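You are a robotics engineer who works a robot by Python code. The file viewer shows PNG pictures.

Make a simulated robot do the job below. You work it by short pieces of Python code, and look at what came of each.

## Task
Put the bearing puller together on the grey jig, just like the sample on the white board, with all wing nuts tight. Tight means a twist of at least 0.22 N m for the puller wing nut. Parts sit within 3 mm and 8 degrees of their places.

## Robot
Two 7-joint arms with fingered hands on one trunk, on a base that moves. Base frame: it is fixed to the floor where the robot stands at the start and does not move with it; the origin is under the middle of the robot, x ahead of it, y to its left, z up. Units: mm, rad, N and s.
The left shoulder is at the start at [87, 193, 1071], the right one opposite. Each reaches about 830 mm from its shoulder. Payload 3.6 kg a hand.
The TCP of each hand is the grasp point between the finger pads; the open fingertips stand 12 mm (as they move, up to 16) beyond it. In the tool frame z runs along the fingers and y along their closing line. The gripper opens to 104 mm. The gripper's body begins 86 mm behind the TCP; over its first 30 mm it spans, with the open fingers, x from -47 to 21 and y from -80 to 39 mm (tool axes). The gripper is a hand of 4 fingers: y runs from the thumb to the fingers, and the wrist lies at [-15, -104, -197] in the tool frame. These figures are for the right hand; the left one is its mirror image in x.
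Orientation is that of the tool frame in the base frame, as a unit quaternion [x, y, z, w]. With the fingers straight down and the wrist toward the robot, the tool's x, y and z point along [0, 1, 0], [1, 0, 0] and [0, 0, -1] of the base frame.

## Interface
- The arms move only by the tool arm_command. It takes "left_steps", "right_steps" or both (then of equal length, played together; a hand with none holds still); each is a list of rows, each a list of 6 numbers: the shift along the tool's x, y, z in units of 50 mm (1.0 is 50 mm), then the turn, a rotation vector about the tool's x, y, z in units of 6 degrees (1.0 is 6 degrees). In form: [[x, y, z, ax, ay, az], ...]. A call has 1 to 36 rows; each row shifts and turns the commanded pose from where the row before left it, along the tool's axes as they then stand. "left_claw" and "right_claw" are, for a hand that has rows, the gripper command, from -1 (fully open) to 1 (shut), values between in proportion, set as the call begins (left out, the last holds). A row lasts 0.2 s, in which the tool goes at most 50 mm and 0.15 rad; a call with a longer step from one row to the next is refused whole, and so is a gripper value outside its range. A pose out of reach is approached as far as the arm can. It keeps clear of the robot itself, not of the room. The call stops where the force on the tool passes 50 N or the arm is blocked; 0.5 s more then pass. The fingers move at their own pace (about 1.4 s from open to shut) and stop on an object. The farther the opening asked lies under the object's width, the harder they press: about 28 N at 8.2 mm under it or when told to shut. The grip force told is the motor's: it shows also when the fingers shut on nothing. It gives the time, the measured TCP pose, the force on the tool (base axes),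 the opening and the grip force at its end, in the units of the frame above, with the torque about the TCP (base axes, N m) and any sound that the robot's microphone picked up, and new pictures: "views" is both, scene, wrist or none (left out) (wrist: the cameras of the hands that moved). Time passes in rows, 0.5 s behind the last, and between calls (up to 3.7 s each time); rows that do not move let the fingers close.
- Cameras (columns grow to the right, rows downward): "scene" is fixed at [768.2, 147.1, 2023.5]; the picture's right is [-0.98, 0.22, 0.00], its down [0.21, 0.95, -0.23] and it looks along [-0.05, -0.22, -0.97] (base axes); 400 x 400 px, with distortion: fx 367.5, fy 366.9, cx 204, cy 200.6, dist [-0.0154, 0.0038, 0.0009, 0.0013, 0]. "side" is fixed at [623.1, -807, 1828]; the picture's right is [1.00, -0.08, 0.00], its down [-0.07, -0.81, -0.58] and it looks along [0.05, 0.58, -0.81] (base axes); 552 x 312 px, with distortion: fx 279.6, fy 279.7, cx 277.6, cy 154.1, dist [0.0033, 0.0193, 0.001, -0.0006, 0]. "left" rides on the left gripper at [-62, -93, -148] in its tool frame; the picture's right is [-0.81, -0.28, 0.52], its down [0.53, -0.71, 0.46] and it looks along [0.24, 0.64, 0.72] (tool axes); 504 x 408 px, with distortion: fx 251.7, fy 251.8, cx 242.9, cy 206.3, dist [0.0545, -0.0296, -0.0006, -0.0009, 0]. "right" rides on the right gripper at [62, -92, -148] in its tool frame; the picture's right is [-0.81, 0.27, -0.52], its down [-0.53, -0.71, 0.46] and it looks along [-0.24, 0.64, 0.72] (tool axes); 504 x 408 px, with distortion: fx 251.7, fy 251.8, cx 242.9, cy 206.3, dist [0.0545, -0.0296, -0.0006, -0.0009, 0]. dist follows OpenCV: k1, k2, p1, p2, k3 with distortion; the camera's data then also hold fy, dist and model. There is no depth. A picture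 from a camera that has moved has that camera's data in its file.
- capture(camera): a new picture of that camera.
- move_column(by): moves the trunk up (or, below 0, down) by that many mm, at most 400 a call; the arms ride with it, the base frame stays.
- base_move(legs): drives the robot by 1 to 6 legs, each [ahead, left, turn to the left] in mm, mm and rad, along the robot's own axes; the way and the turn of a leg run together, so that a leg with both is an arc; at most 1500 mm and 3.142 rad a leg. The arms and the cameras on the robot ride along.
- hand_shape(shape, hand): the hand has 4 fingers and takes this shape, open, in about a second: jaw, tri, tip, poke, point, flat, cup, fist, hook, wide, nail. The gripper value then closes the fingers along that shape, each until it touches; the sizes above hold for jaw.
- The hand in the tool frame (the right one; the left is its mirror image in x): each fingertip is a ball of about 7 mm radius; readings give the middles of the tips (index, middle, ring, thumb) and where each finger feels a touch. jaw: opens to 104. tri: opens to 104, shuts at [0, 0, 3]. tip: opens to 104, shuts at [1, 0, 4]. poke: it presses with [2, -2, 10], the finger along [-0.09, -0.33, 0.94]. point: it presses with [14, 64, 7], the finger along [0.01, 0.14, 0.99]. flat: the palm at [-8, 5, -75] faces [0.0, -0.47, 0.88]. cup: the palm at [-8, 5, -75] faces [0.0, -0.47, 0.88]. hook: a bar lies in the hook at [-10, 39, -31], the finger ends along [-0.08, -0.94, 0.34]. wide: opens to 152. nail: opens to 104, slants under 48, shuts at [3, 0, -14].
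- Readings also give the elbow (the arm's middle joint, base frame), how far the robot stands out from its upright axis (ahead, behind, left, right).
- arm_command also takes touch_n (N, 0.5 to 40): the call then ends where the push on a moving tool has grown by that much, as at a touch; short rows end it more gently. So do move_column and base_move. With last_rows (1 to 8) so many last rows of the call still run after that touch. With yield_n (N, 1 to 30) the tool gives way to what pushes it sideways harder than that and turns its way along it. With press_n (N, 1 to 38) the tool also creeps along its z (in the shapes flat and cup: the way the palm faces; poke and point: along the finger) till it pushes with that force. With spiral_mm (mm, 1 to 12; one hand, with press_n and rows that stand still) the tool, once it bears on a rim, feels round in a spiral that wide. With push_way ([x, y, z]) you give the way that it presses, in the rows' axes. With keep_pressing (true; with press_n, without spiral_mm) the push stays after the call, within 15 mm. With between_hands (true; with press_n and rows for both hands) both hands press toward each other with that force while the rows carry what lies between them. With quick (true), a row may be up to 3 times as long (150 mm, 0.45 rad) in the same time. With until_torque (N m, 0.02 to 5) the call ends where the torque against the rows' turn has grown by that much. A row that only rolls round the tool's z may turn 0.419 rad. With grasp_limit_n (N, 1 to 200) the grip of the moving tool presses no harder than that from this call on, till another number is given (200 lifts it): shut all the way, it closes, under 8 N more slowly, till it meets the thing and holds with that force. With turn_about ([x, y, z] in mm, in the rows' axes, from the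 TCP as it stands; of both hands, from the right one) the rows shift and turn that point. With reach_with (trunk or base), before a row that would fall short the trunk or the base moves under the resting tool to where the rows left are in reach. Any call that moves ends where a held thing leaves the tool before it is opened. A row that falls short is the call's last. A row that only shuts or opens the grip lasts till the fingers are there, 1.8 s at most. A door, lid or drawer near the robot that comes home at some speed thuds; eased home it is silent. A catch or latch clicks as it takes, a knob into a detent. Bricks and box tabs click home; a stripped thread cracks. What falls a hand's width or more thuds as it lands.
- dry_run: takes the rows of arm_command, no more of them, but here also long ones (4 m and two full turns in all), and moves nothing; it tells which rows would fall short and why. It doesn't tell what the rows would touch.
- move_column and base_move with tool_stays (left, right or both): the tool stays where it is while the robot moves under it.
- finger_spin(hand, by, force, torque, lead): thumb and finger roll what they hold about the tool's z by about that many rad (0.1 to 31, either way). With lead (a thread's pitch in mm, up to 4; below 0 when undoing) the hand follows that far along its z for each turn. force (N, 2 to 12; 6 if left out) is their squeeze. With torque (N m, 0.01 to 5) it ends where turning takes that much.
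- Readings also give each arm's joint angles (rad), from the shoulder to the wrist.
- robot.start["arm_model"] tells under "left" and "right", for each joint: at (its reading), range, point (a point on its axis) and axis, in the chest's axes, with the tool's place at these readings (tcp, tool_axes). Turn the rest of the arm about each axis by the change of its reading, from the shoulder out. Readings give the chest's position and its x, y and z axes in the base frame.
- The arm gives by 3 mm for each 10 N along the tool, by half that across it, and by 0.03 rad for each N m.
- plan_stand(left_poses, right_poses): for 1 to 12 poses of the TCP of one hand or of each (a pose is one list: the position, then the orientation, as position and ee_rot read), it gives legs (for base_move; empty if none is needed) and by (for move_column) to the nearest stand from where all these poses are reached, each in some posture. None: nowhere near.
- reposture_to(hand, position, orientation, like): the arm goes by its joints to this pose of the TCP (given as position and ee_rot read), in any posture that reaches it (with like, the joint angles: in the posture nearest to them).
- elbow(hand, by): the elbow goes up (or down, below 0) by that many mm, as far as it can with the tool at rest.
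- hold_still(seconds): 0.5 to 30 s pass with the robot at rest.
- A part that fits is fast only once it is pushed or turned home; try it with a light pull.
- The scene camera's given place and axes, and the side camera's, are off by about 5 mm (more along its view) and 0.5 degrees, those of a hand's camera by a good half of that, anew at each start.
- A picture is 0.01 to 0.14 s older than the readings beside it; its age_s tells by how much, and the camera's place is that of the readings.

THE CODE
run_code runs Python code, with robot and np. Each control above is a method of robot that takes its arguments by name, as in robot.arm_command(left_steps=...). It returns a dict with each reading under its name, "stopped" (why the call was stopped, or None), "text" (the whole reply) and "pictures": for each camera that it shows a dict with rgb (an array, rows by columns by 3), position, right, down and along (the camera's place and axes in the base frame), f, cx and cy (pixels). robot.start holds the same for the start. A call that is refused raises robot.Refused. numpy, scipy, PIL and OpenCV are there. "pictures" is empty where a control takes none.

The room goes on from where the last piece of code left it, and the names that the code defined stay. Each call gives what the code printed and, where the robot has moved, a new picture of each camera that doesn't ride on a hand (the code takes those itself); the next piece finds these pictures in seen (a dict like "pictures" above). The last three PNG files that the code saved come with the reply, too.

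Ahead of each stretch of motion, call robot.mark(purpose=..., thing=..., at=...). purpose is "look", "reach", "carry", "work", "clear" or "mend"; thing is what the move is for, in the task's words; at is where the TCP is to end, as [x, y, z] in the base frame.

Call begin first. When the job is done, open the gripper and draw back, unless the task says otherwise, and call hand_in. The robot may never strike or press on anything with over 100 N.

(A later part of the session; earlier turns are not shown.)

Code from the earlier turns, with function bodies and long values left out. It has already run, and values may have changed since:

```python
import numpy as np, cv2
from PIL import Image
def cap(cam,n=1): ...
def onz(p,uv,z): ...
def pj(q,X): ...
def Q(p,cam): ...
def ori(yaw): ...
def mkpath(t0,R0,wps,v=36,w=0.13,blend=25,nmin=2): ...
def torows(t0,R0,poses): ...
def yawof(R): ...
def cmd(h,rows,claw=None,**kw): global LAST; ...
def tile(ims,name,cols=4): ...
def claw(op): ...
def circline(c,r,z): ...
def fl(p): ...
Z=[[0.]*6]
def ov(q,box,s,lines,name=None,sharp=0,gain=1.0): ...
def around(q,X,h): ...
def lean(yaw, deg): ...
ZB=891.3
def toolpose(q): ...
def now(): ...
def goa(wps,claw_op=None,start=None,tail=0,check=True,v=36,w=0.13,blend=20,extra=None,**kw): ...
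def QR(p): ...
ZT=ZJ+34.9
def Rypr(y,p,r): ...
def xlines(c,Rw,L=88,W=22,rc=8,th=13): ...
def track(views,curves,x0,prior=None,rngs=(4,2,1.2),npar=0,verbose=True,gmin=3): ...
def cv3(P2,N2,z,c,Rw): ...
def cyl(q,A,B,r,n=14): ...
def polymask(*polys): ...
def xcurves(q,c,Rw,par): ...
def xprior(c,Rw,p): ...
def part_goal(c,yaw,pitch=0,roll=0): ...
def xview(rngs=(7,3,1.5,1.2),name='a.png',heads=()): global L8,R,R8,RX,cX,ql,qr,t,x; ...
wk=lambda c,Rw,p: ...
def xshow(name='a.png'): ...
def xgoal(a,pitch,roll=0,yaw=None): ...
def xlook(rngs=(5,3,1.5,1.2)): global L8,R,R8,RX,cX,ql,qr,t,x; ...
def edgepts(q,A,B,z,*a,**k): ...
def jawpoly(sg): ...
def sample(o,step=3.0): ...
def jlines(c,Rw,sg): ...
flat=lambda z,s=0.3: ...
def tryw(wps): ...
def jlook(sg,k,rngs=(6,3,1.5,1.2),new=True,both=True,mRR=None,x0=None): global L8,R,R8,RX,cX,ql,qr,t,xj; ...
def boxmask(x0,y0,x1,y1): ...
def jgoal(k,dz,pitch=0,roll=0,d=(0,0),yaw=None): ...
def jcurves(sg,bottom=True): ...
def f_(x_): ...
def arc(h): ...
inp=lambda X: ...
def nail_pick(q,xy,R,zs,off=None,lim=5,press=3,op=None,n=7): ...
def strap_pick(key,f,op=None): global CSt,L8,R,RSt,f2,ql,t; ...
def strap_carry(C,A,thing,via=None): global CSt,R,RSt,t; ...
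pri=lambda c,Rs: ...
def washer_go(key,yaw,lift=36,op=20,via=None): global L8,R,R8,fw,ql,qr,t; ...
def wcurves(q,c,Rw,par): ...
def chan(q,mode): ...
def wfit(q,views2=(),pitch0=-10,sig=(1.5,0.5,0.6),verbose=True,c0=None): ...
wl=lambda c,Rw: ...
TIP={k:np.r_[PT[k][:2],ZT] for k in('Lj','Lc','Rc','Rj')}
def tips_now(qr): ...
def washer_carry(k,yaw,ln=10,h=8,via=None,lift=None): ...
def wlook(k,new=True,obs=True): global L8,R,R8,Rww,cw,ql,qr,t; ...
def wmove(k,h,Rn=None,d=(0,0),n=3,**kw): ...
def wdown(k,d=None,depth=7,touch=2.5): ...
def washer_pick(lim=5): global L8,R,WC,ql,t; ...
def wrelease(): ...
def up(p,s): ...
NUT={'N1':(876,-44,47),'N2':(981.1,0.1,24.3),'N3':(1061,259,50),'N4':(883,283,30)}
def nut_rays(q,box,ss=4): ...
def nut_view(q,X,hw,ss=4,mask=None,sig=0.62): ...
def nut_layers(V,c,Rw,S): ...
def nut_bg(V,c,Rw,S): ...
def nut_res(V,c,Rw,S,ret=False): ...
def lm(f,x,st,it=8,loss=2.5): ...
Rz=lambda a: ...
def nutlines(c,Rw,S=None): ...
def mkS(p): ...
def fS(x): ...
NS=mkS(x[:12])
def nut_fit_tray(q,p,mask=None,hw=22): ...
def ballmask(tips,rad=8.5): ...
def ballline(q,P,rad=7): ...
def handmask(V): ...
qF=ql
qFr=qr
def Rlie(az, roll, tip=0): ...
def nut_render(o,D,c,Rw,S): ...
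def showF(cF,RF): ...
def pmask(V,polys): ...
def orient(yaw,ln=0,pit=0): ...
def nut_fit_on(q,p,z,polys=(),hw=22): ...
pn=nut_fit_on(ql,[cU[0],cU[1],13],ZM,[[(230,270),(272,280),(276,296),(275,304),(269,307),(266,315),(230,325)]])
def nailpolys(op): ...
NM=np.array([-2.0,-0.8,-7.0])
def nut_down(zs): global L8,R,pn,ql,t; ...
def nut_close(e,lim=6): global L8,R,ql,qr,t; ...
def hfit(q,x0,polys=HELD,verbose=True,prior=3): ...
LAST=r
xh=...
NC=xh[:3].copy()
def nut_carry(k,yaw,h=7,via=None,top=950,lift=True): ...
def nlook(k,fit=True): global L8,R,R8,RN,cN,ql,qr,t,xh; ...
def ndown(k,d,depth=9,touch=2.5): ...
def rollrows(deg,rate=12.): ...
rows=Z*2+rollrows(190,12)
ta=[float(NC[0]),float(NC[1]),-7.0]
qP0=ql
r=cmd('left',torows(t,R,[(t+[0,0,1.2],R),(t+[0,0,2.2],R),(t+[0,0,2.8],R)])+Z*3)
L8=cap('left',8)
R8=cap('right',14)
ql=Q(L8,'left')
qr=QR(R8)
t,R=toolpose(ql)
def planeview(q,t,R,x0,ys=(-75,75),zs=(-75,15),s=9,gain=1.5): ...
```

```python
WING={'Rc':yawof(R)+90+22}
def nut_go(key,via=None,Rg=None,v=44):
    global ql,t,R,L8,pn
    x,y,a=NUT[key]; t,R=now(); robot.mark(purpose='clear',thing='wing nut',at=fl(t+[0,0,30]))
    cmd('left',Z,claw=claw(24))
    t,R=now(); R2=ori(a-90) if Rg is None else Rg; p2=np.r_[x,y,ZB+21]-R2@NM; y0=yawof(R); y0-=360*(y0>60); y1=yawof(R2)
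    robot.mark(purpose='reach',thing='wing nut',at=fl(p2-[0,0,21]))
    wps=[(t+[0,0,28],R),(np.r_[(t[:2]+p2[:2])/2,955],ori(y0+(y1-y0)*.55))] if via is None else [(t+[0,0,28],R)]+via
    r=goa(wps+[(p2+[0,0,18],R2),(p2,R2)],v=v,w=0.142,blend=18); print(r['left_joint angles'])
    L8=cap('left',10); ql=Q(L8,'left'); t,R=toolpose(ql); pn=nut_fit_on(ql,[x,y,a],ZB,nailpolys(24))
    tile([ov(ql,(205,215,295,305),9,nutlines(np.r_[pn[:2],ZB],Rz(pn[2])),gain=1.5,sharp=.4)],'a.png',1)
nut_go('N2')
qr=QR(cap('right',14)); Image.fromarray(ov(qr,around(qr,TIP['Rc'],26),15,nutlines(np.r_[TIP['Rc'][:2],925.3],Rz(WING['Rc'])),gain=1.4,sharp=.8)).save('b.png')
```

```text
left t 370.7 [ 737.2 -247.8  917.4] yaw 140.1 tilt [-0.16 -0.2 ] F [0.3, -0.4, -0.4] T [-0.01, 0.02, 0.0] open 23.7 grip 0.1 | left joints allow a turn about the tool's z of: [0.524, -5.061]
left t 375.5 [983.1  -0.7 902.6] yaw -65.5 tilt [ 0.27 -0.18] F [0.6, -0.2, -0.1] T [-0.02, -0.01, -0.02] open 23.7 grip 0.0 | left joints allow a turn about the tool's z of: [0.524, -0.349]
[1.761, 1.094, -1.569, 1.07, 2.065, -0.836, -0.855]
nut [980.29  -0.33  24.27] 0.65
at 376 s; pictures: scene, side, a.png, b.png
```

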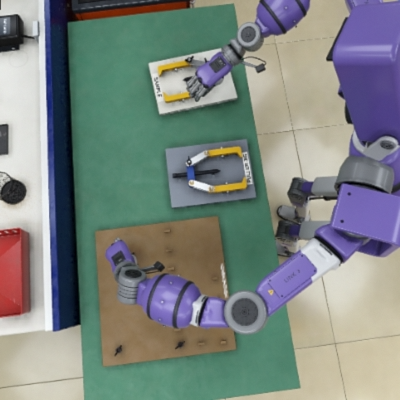

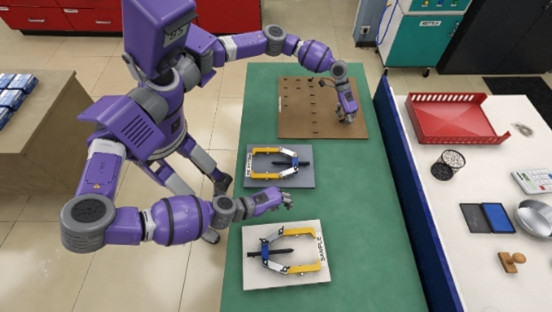

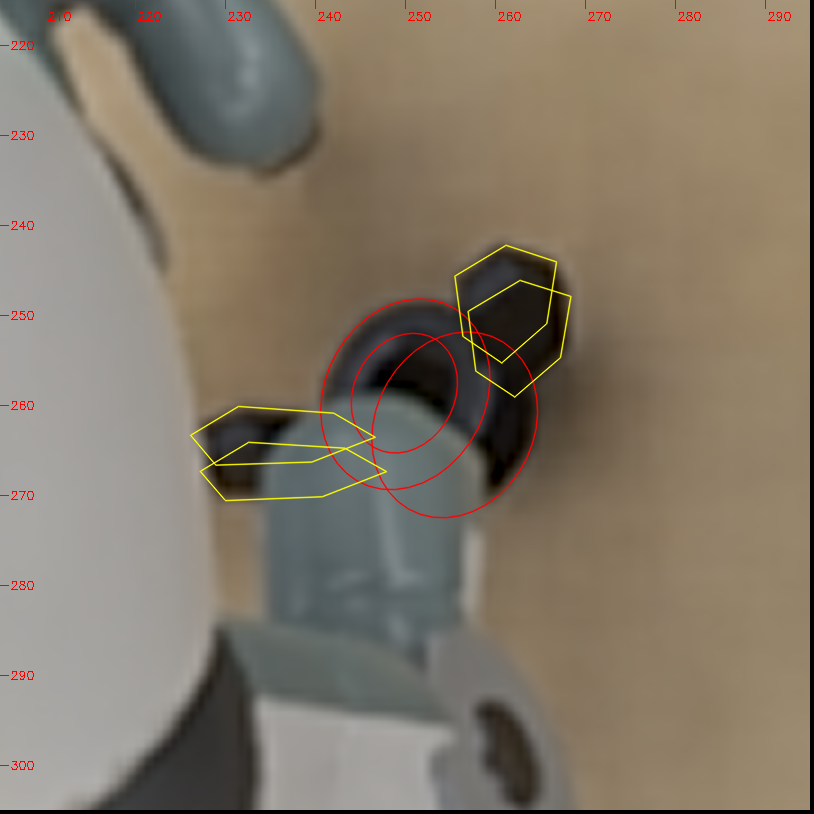

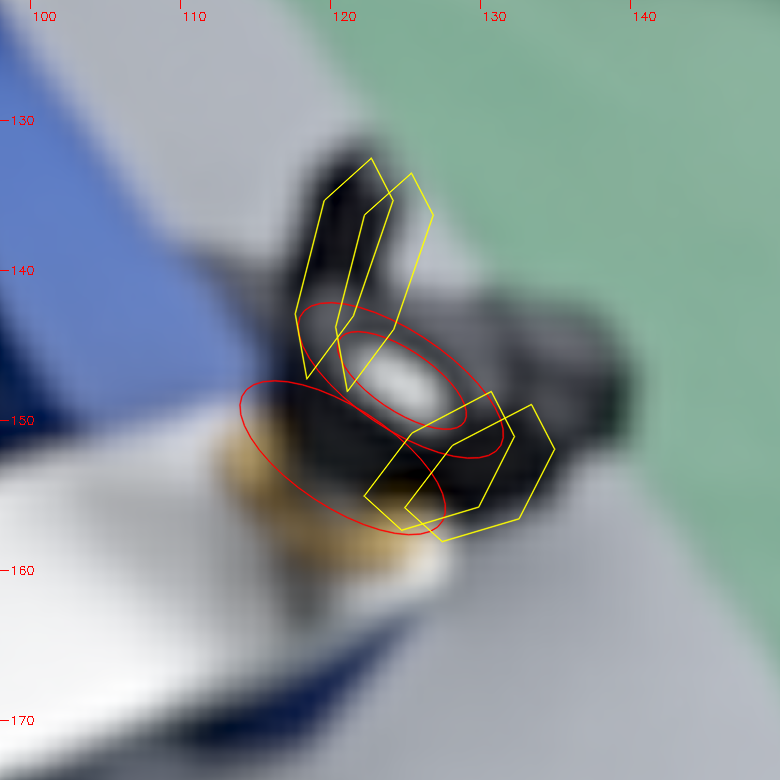

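```python
WING['Rc']=82
NM=np.array([-2.4,-0.8,-7.0])
def nut_take(zs=ZB):
    global xh,NC,r
    e=nut_down(zs)
    if np.abs(e[:2]).max()<3.5:
        r=nut_close(e); xh,(c_,R_)=hfit(ql,[-2.7,-0.6,-7,12,0,0])
        tile([ov(ql,(210,215,270,275),12,nutlines(c_,R_),gain=1.9,sharp=.4),ov(ql,(210,215,270,275),12,[],gain=1.9,sharp=.4)],'a.png',2)
nut_take()
```

```text
nut [980.28  -0.33  24.27] 0.63
left t 376.6 [985.8   2.3 888.9] yaw -65.5 tilt [-0.02  0.11] F [0.5, -0.1, 0.3] T [-0.02, 0.0, 0.01] open 23.7 grip 0.0 | left joints allow a turn about the tool's z of: [0.349, -0.349]
nut [980.79   0.76  24.51] 0.72
left over [-1.7  1.   5.2]
left t 378.5 [983.    0.3 884.2] yaw -65.4 tilt [0.11 0.02] F [0.5, 0.6, 2.0] T [-0.05, 0.0, 0.0] open 23.9 grip 0.1 | left joints allow a turn about the tool's z of: [0.349, -0.349]
[0.15, 0.0, 1.29] [[-5.8, 14.9, -7.4], [10.3, 2.6, -24.5], None, None]
left t 379.9 [982.9   0.3 883.8] yaw -65.4 tilt [0.11 0.02] F [1.2, -1.0, 3.1] T [-0.02, 0.01, 0.05] open 12.2 grip 6.3 | left joints allow a turn about the tool's z of: [0.349, -0.349]
[0.73, -0.96, 2.92] [[-4.5, 12.3, -13.7], [8.6, -3.9, -51.3], [24.4, -7.5, -58.8], [-2.8, -13.8, -16.1]] [[-5.0, 11.5, -10.8], None, None, [-4.2, -8.8, -16.0]]
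in hand [-3.4 -0.4 -6.8 16.5  2.9 -1.8] [0.07 0.14 0.15 0.37 0.51 0.28] 1.37
at 380 s; pictures: scene, side, b.png, a.png
```

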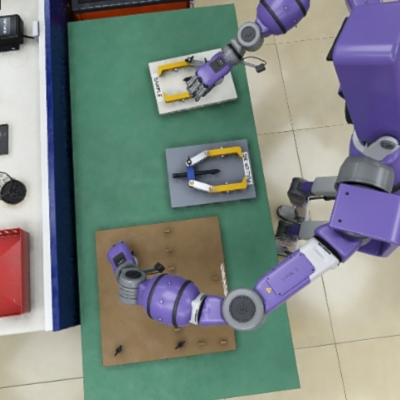

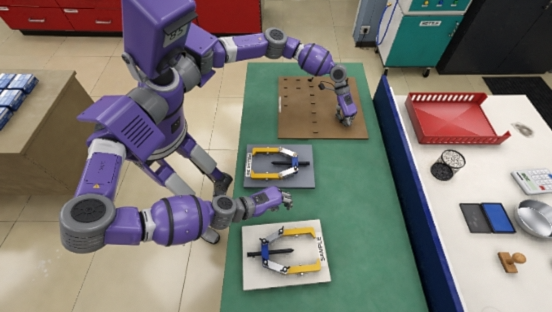

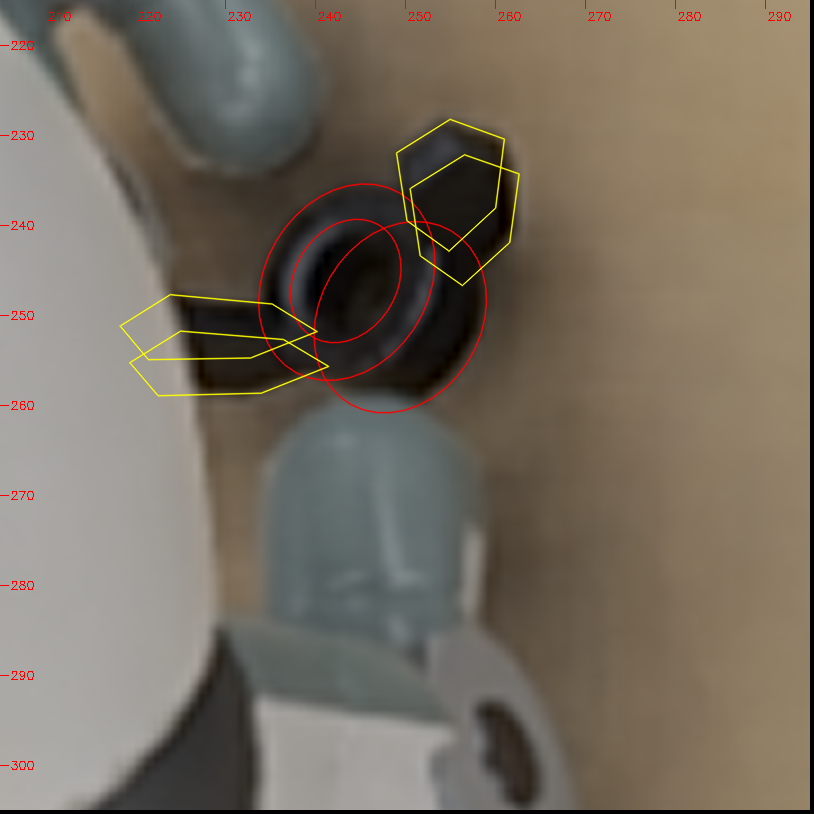

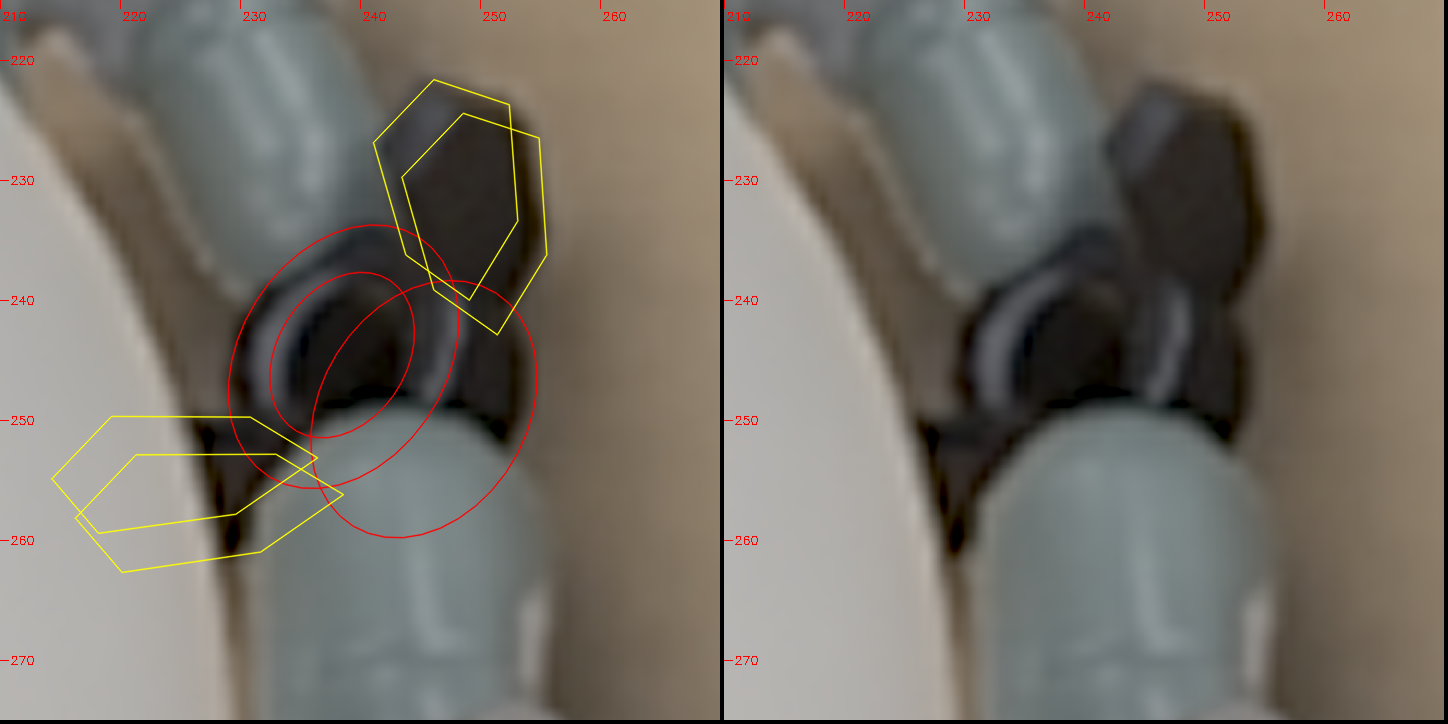

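```python
NC=np.array([-3.0,-0.6,-7.0])
r=nut_carry('Rj',-32,via=[(np.array([740,-215,957.]),ori(-40))],top=935); nlook('Rj')
```

```text
left t 383.3 [ 682.6 -262.2  929.2] yaw -32.2 tilt [-0.11  0.2 ] F [-0.6, -0.4, 0.5] T [0.0, -0.03, -0.01] open 9.8 grip 5.9 | left joints allow a turn about the tool's z of: [4.189, -1.571]
[[-3.2, 11.1, -13.2], [8.2, -3.2, -58.5], [24.7, -5.5, -64.1], [-3.6, -13.6, -15.0]] [[-3.3, 6.9, -14.2], None, None, [-3.9, -7.7, -14.8]] [1.852, 0.595, -1.689, 2.142, 0.709, -1.484, 1.618]
reg ['left14', 'right40'] [-0.06 -0.79 -0.46] [ 0.   -0.02 -0.01] rms 0.19
in hand [-3.6 -0.7 -6.1 15.4  4.4 -3.2] [0.04 0.06 0.08 0.14 0.2  0.12] 4.82
nut - tip [0.6 1.5 2.9]  by NC [1.  1.9 3.8]
at 383 s; pictures: scene, side, a.png
```

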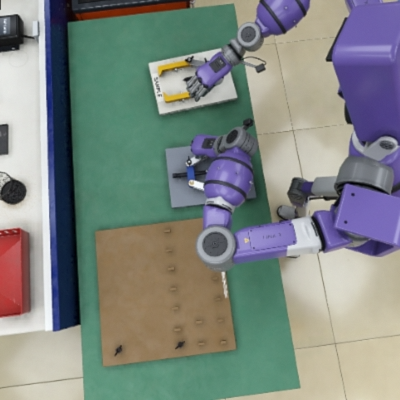

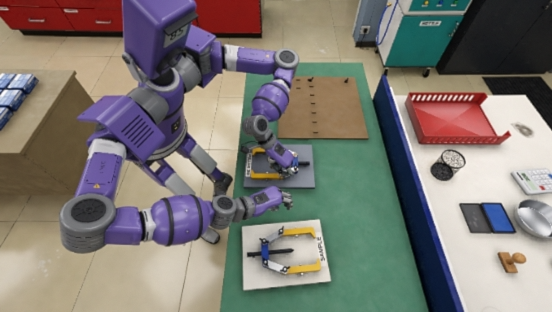

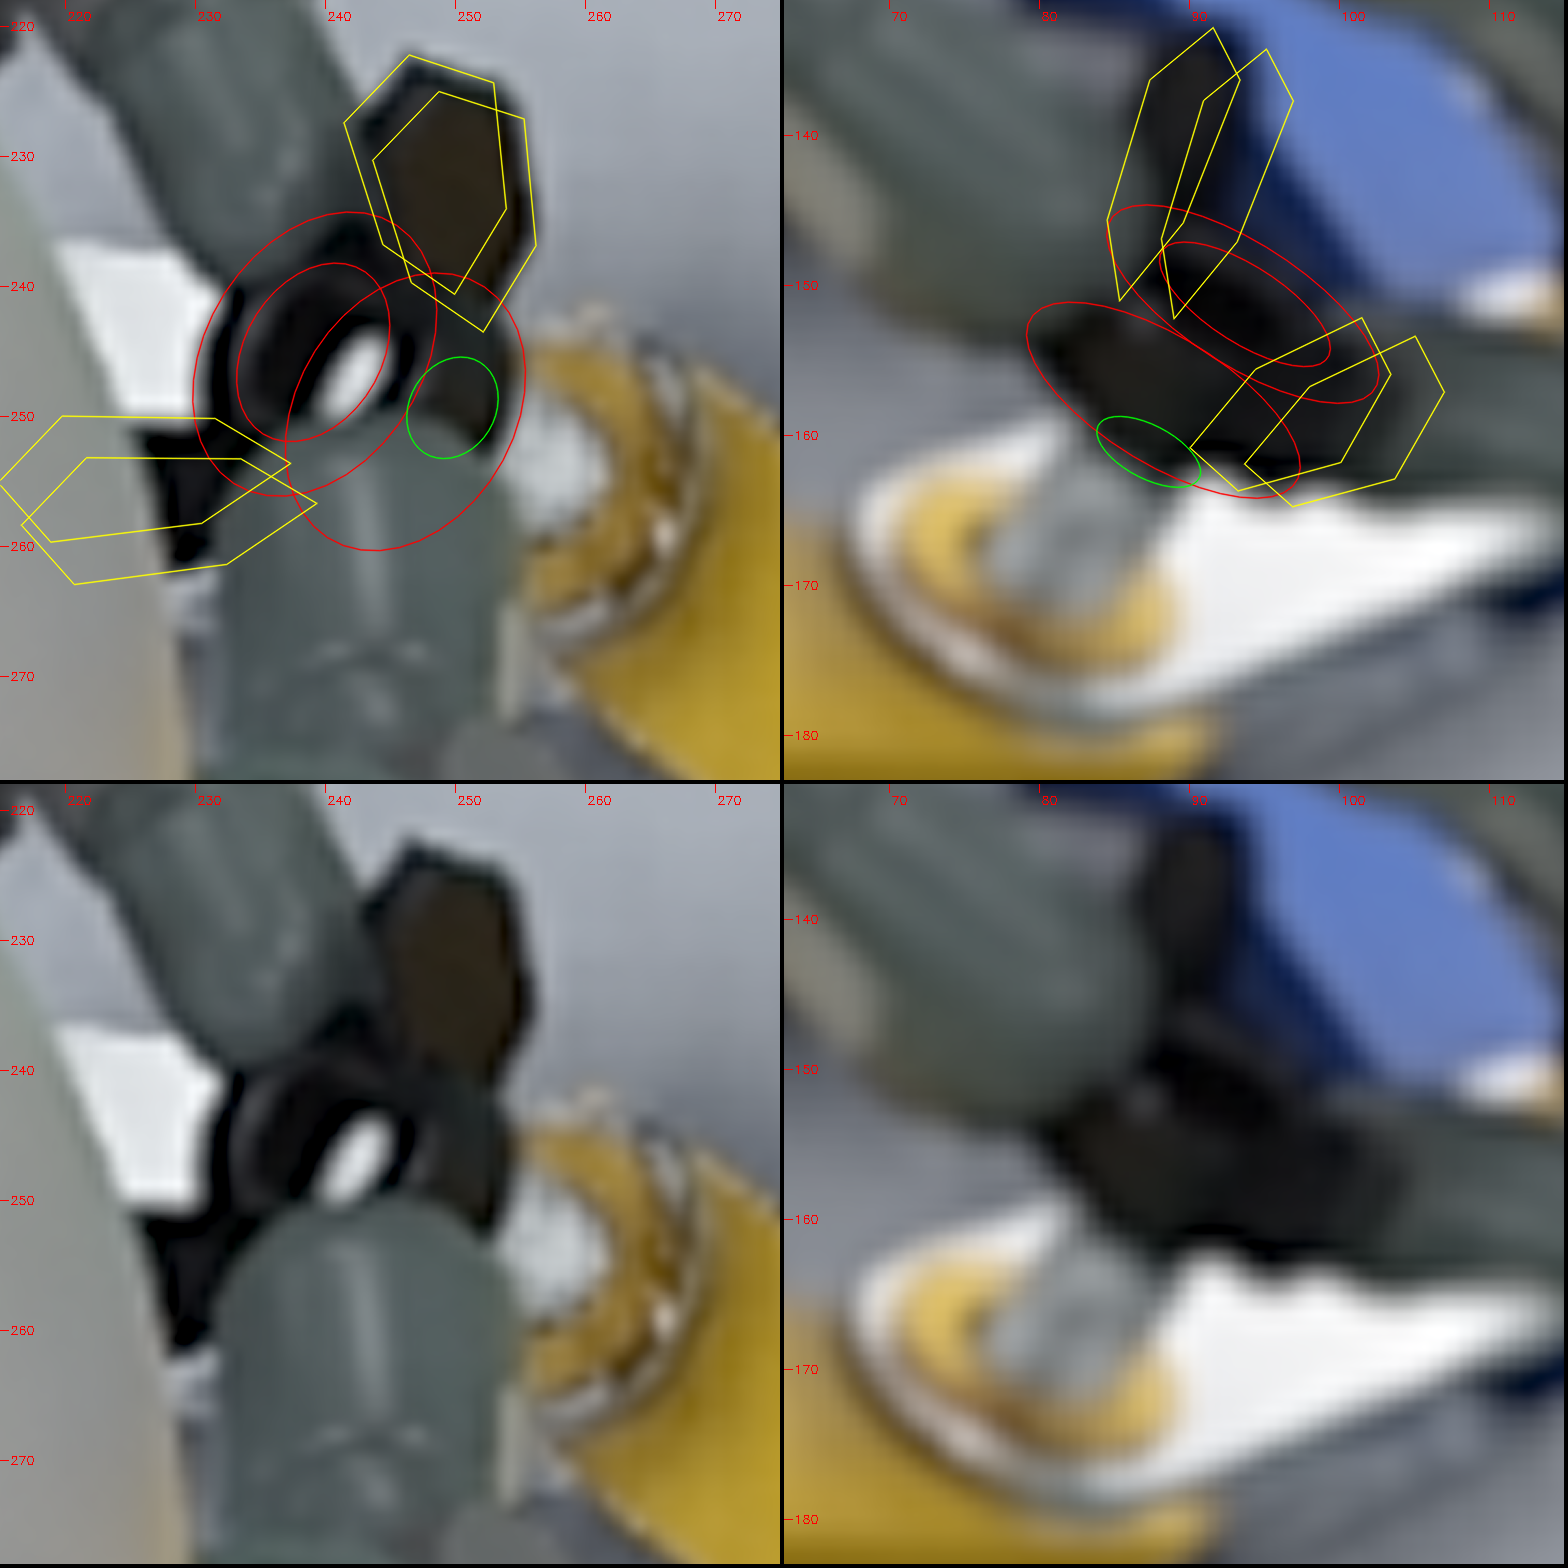

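```python
def boltlines(k,d=(0,0)):
    c=TIP[k][:2]+d; return [(circline(c,2.9,ZT),1),(circline(c,3.9,ZT-1),3),(circline(c,3.9,920.5),0),(circline(c,8,920.5),0)]
tile([ov(q_,around(q_,TIP['Rj']-[0,0,6],h_),560/(2*h_),boltlines('Rj'),gain=1.3,sharp=.5) for q_,h_ in((ql,20),(qF,20),(qFr,16),(qr,16))],'a.png',2)
```

```text
at 383 s; pictures: a.png
```

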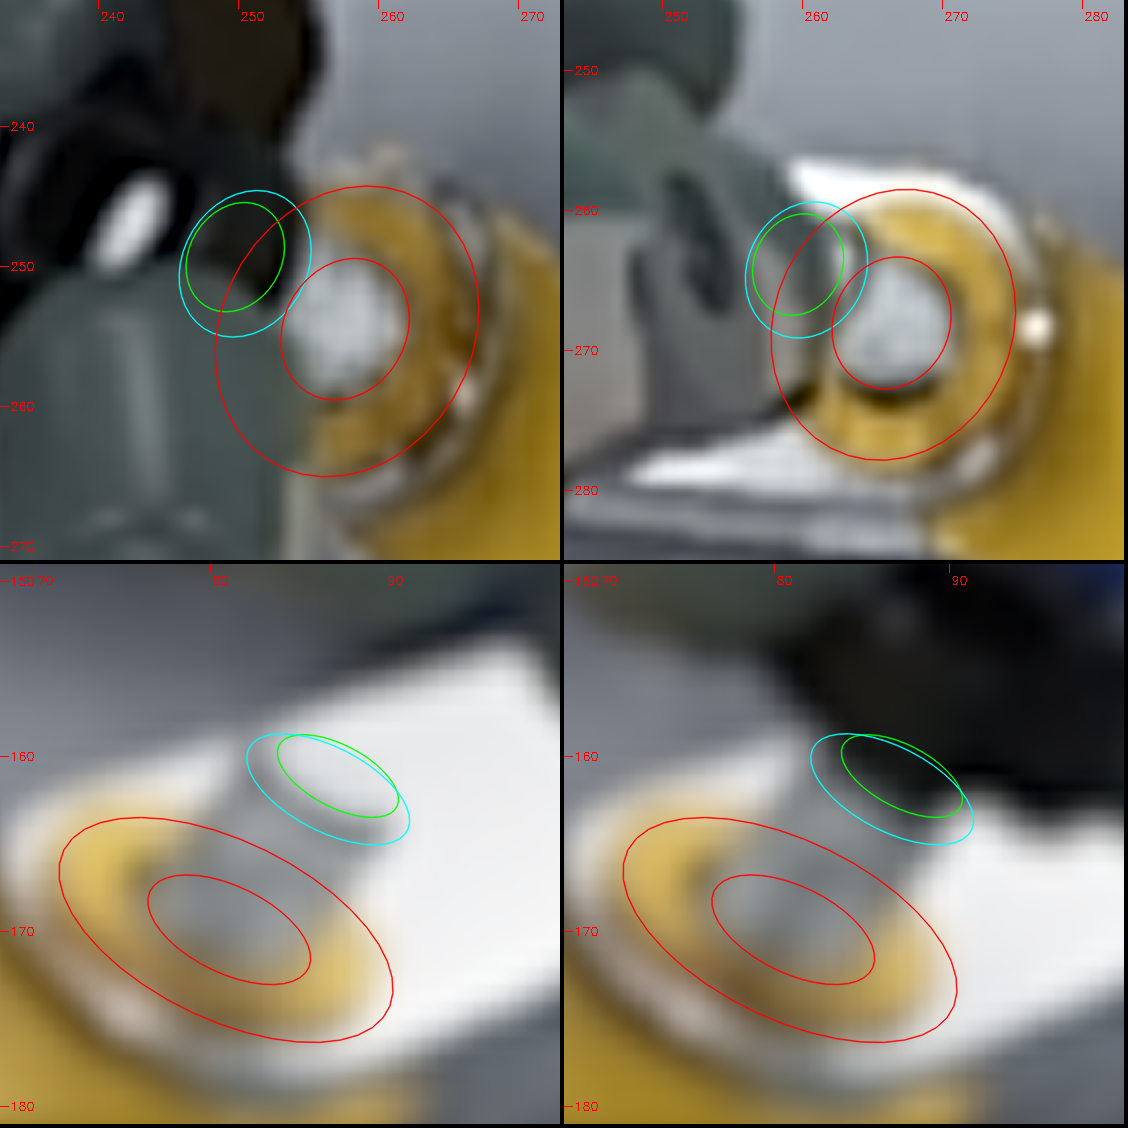

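```python
def ndown(k,d,depth=9,touch=2.5):
    h=(t+R@NC-TIP[k])[2]; d=np.r_[d,0]
    ks=([0,0.3] if np.linalg.norm(d)>1.2 else [0.3])+[1.5]+list(np.arange(3.2,h+depth,1.7))+[h+depth]
    r=cmd('left',torows(t,R,[(t+d*(0.8 if i==0 else 1)-[0,0,k_],R) for i,k_ in enumerate(ks)]),touch_n=touch); print(r['left_fingertips'],r.get('left_touch')); return r
NC=np.array([-3.3,-0.6,-7.0])
r=ndown('Rj',(-0.9,-1.7)); nlook('Rj')
```

```text
left t 385.9 [ 682.4 -265.   918.5] yaw -32.4 tilt [-0.01  0.26] F [0.3, -0.1, -0.4] T [-0.03, -0.04, 0.03] open 10.7 grip 5.9 | left joints allow a turn about the tool's z of: [4.189, -1.571] / stopped in row 10 (left hand): the force on the tool changed by as much as was asked; the commanded pose now lies on the row's line, as far along as the tool got
[[-2.9, 12.8, -14.6], [8.6, -2.7, -58.4], [24.8, -4.1, -65.3], [-3.6, -13.6, -15.0]] [[-2.1, 6.0, -11.2], None, None, [-2.7, -8.0, -15.5]]
reg ['left12', 'right39'] [ 0.56 -0.1   0.41] [-0.02  0.02 -0.06] rms 0.2
in hand [-3.  -0.6 -6.7 17.9  0.3 -0.9] [0.05 0.05 0.06 0.14 0.23 0.14] 2.61
nut - tip [-0.6 -1.6 -5.7]  by NC [-0.8 -1.9 -5.3]
at 386 s; pictures: scene, side, a.png
```

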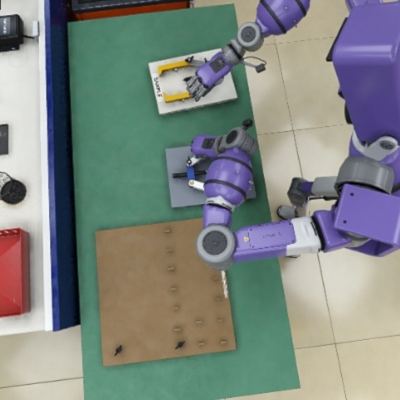

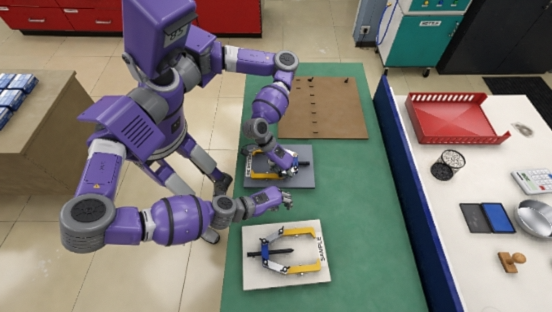

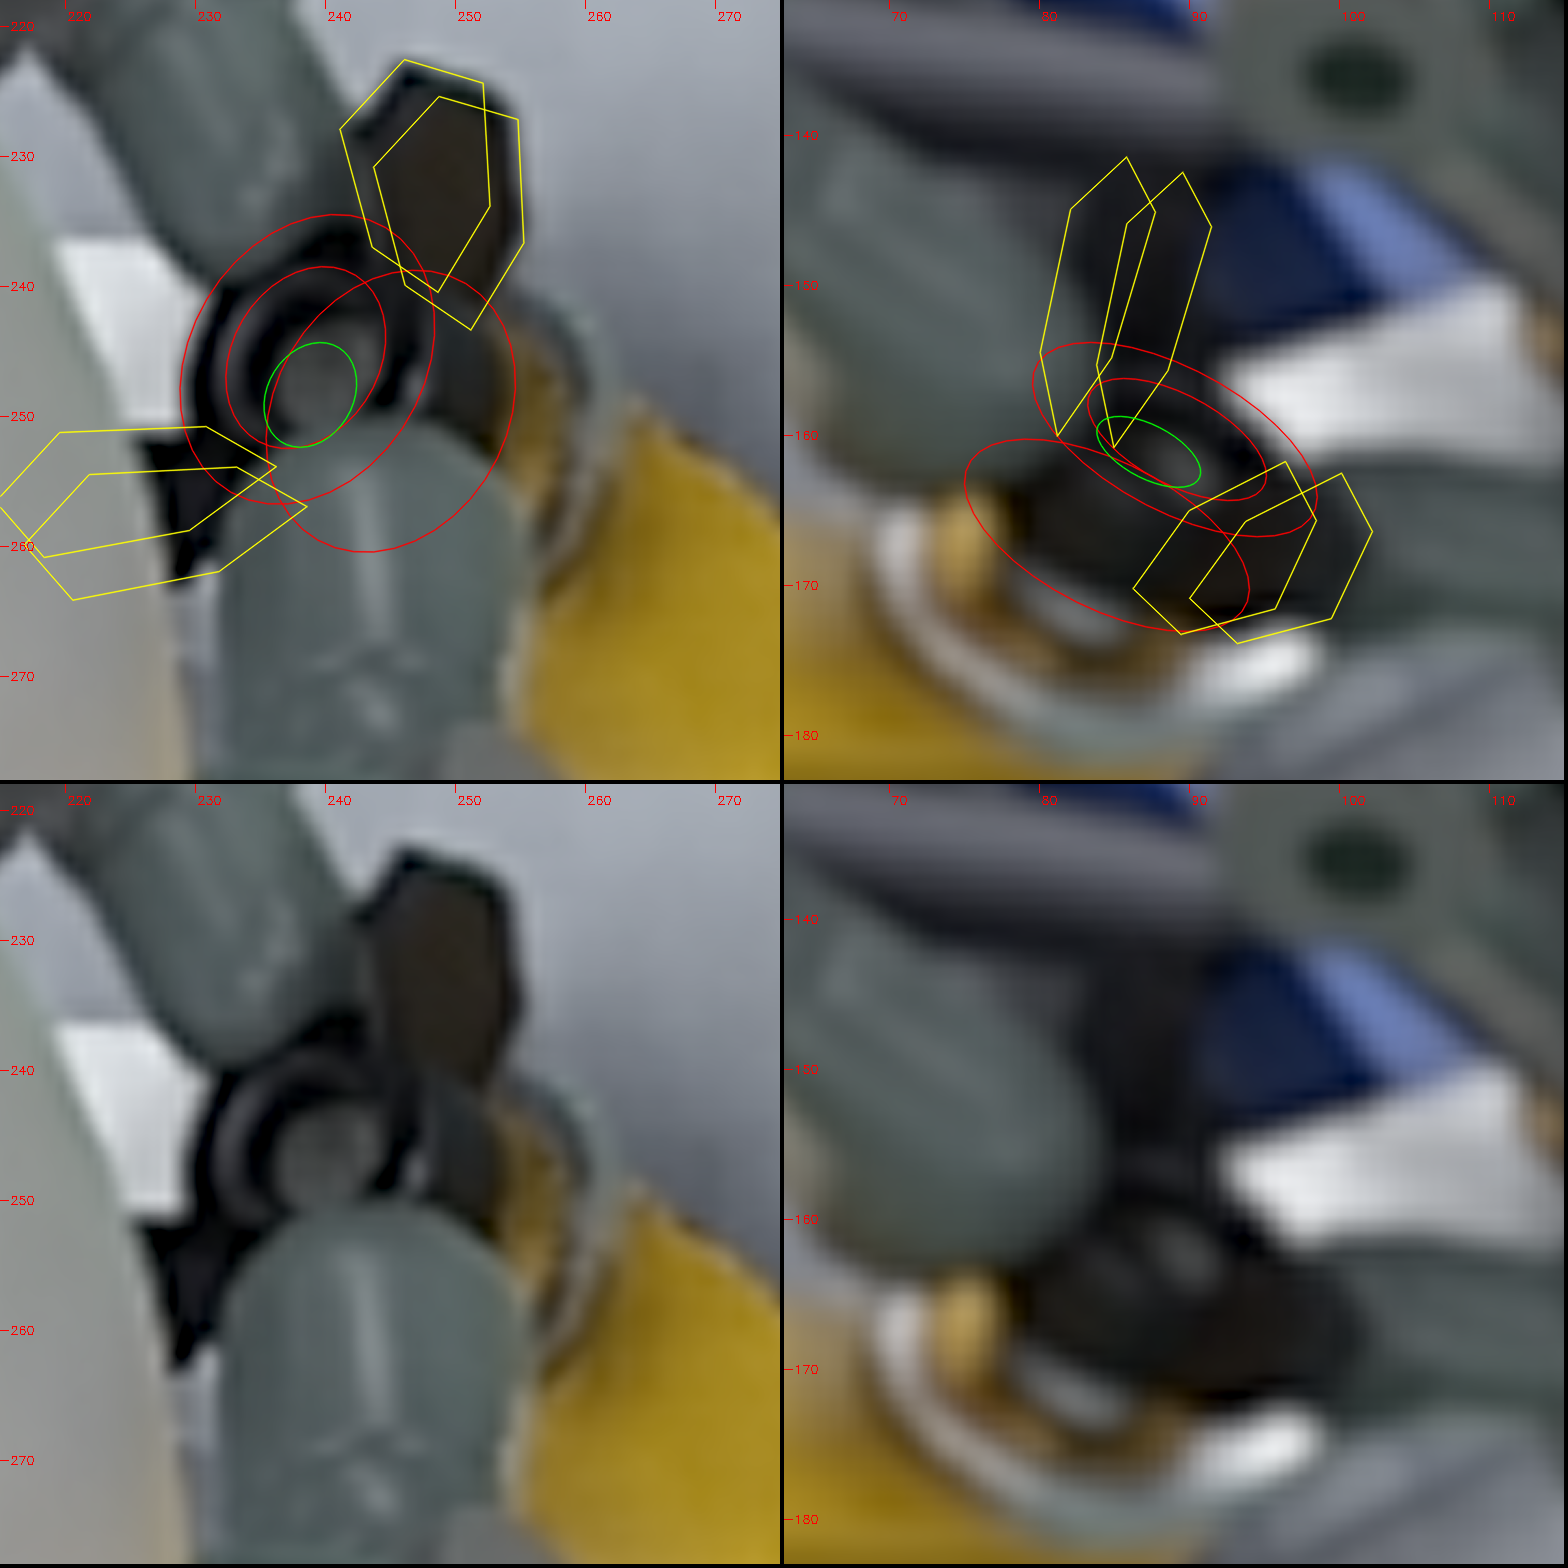

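```python
def nstart(k,deg=190,d=(0,0)):
    global t,R,ql,qr,r,L8
    robot.mark(purpose='work',thing='wing nut',at=fl(t))
    e=R.T@np.r_[d,0]/50; rows=[[float(e[0]),float(e[1]),0,0,0,0]]+Z+rollrows(deg,12); ta=[float(NC[0]),float(NC[1]),-7.0]
    x_=robot.dry_run(left_steps=rows); assert 'every row' in x_['text'],x_['text']
    r=cmd('left',rows,press_n=3,turn_about=ta,until_torque=0.2); print(r['left_joint angles'])
    q0=Q(cap('left',8),'left'); t,R=toolpose(q0); print('NC - tip',(t+R@NC-TIP[k]).round(1))
    if r['stopped'] is None:
        r=cmd('left',torows(t,R,[(t+[0,0,1.3],R),(t+[0,0,2.7],R)])+Z*2); print('pull',r.get('left_mean force'))
    L8=cap('left',8); ql=Q(L8,'left'); qr=QR(cap('right',14)); t,R=toolpose(ql); print('NC - tip',(t+R@NC-TIP[k]).round(1))
    WING[k]=(yawof(R)+90+25)%180
    tile([ov(q0,(215,215,275,275),11,[],gain=1.7,sharp=.4),ov(ql,(215,215,275,275),11,[],gain=1.7,sharp=.4),ov(qr,around(qr,TIP[k],30),11,[],gain=1.4,sharp=.8)],'a.png',3)
nstart('Rj',190,(0.3,0.8))
```

```text
left t 390.2 [ 676.8 -270.1  916.4] yaw 138.2 tilt [-0.36 -0.04] F [0.3, 1.4, 2.6] T [-0.04, 0.01, 0.04] open 10.4 grip 5.5 | left joints allow a turn about the tool's z of: [0.698, -4.887]
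[1.838, 0.148, -1.606, 1.058, 1.909, -1.913, -2.353]
NC - tip [-1.3 -1.4 -6.8]
left t 391.1 [ 677.3 -270.6  917.5] yaw 138.1 tilt [-0.1  -0.05] F [-1.0, 2.4, -1.1] T [-0.01, -0.05, 0.08] open 10.3 grip 5.7 | left joints allow a turn about the tool's z of: [0.698, -4.887]
pull [-0.36, 1.81, -0.33]
NC - tip [-1.3 -1.4 -4.5]
at 391 s; pictures: scene, side, a.png
```

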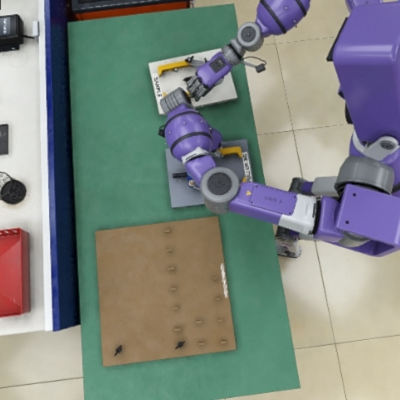

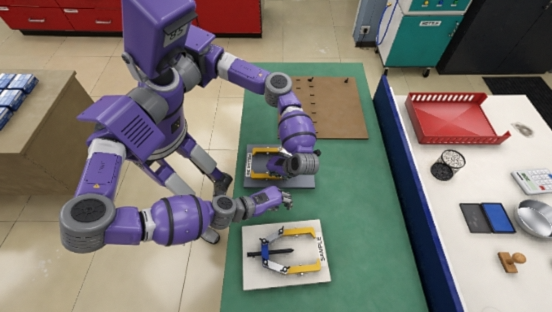

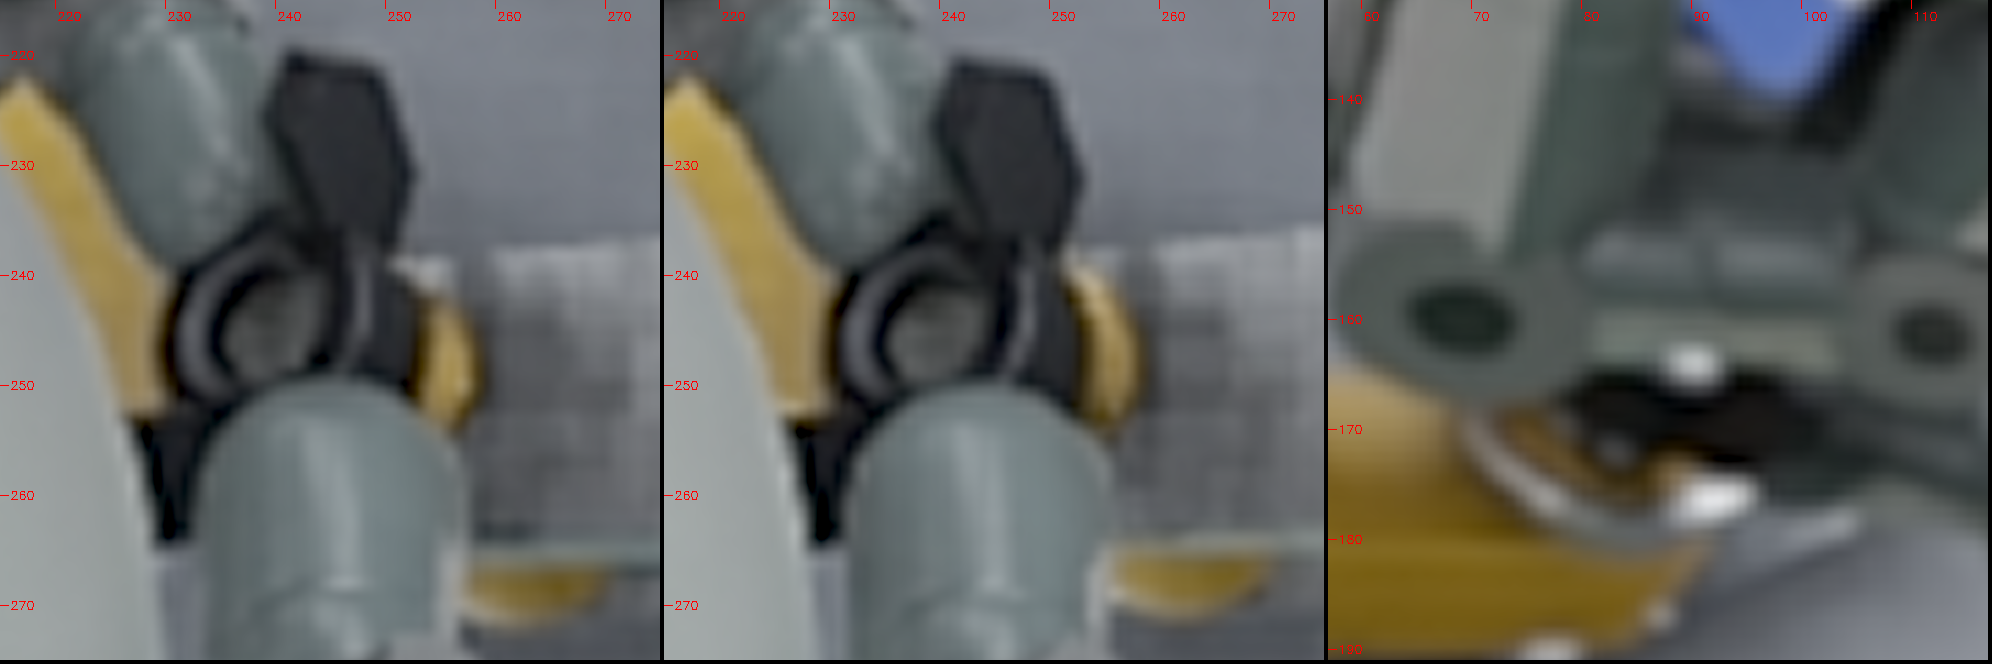

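```python
qs=Q(cap('scene',16),'scene'); ims=[]
for key in('N4','N3'):
    x,y,a=NUT[key]; V=nut_view(qs,[x,y,899],11,ss=5,sig=.6); p=np.array([x,y,a],float)
    for rep in range(3):
        nut_bg(V,np.r_[p[:2],ZB],Rz(p[2]),NS); p,sd,rms=lm(lambda x:nut_res(V,np.r_[x[:2],ZB],Rz(x[2]),NS),p,[1,1,3],it=4)
    print(key,p.round(1),sd.round(1),rms); NUT[key]=tuple(p); ims.append(ov(qs,around(qs,[x,y,899],18),18,nutlines(np.r_[p[:2],ZB],Rz(p[2])),gain=1.3,sharp=.5))
tile(ims,'a.png',2)
x,y,a=NUT['N3']; t,R=now()
for dy,ln in((0,0),(12,0),(20,0),(20,-6),(20,-10),(20,-14),(12,-14),(12,-18),(0,-22)):
    Rg=lean(a-90+dy,ln); p=np.r_[x,y,ZB-1]-Rg@NM; print(dy,ln,end=' ')
    rows=torows(t,R,mkpath(t,R,[(t+[0,0,30],R),(np.array([850,0,960.]),ori(-120)),(p+[0,0,40],Rg),(p,Rg)],v=90,w=0.33,blend=1)); print(robot.dry_run(left_steps=rows)['text'][:330].split('\n')[0])
```

```text
N4 [883.7 284.5  24. ] [0.2 0.1 0.6] 0.9919074598810143
N3 [1061.9  260.2   45.9] [0.1 0.1 0.6] 0.9169167440531115
0 0 left hand would fall short: row 10, 11, 12 (row 10: the arm is stretched; short by 35.0 mm and 0.14 rad; no clear posture reaches the last pose from here; it does with the base 71.0 mm ahead and 71.0 to the left; with reach_with the robot looks for a place from which the rows are in reach)
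12 0 left hand would fall short: row 11, 12, 13 (row 11: the arm is stretched; short by 4.0 mm and 0.017 rad; no clear posture reaches the last pose from here; it does with the base 71.0 mm ahead and 71.0 to the left; it does with the tool turned by [0.436, -0.279, 0.0] rad about the base axes; with reach_with the robot looks for a p
20 0 left hand would fall short: row 12, 13 (row 12: the arm is stretched; short by 24.0 mm and 0.105 rad; the last pose is in reach with the trunk moved by -100.0 mm; with reach_with the robot looks for a place from which the rows are in reach)
20 -6 left hand would fall short: row 13 (row 13: the arm is stretched; short by 11.0 mm and 0.0 rad; the last pose is in reach with the trunk moved by -50.0 mm; with reach_with the robot looks for a place from which the rows are in reach)
20 -10 every row is in reach
20 -14 every row is in reach
12 -14 every row is in reach
12 -18 every row is in reach
0 -22 every row is in reach
at 391 s; pictures: scene, side, a.png
```

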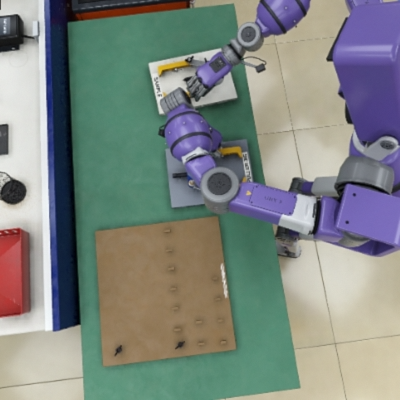

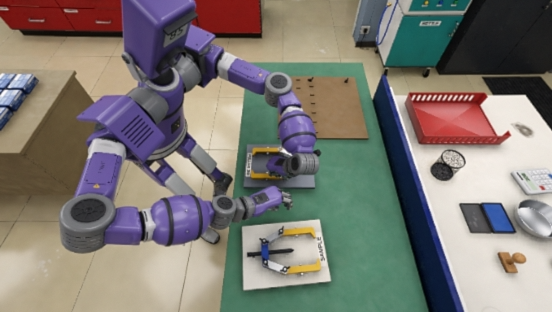

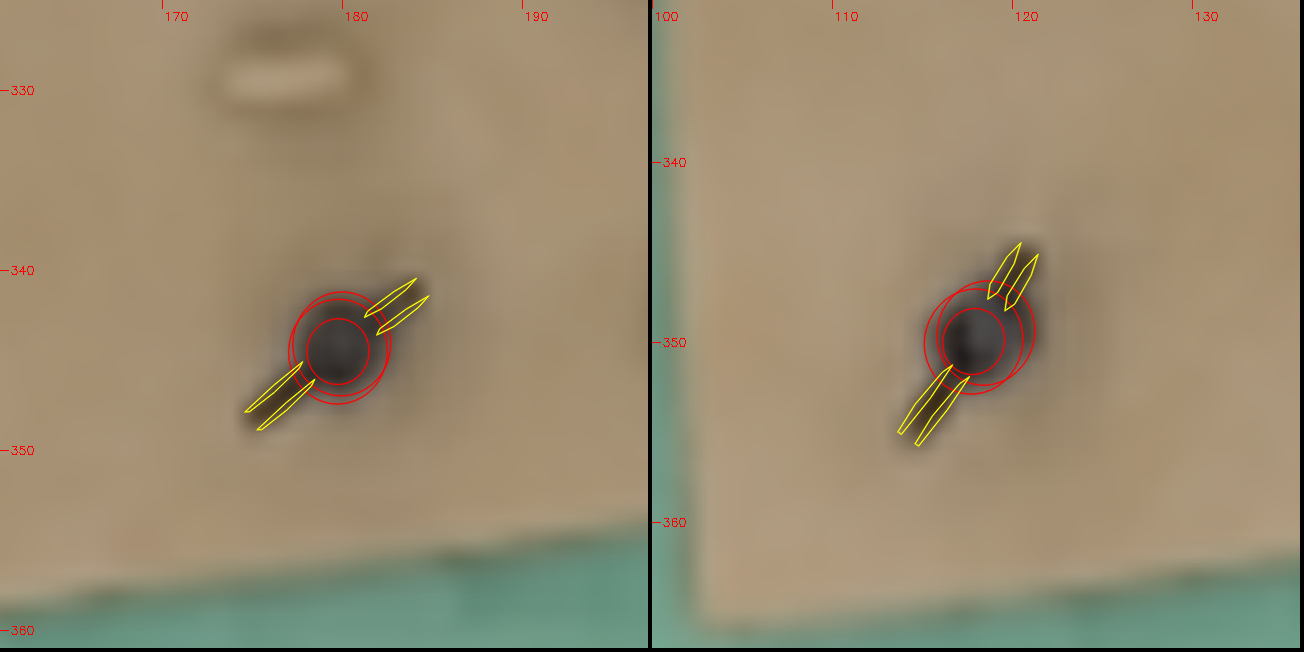

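```python
print(now()[0],LAST['t'],LAST['left_opening'])
blk=onz(qs,np.array([[173.3,329.6],[180.6,328.6]]),ZB+6); print('block ends',blk.round(0))
x,y,a=NUT['N4']
nut_go('N4',Rg=ori(a-90+8))
qr=QR(cap('right',14))
tile([ov(qr,(60,120,150,195),11,sum([nutlines(np.r_[TIP[k][:2],925.5],Rz(WING[k])) for k in WING],[]),gain=1.4,sharp=.8),cv2.resize(ql['rgb'],None,fx=1.8,fy=1.8)],'b.png',2)
```

```text
[ 676.85656844 -270.508847    920.87466225] 391.1 10.3
block ends [[894. 240. 897.]
 [872. 242. 897.]]
left t 392.6 [ 677.6 -271.6  917.9] yaw 138.1 tilt [0. 0.] F [-0.1, -0.1, 1.1] T [-0.01, -0.01, 0.01] open 23.7 grip 0.1 | left joints allow a turn about the tool's z of: [0.698, -4.887]
left t 397.7 [886.9 286.  905.4] yaw -58.0 tilt [-0.09  0.33] F [-0.1, 0.7, 0.0] T [-0.03, 0.02, -0.03] open 23.8 grip 0.0 | left joints allow a turn about the tool's z of: [0.698, -0.524]
[1.731, 1.688, -1.719, 1.159, 2.456, -0.953, -1.361]
nut [882.   282.67  24.85] 0.67
at 398 s; pictures: scene, side, a.png, b.png
```

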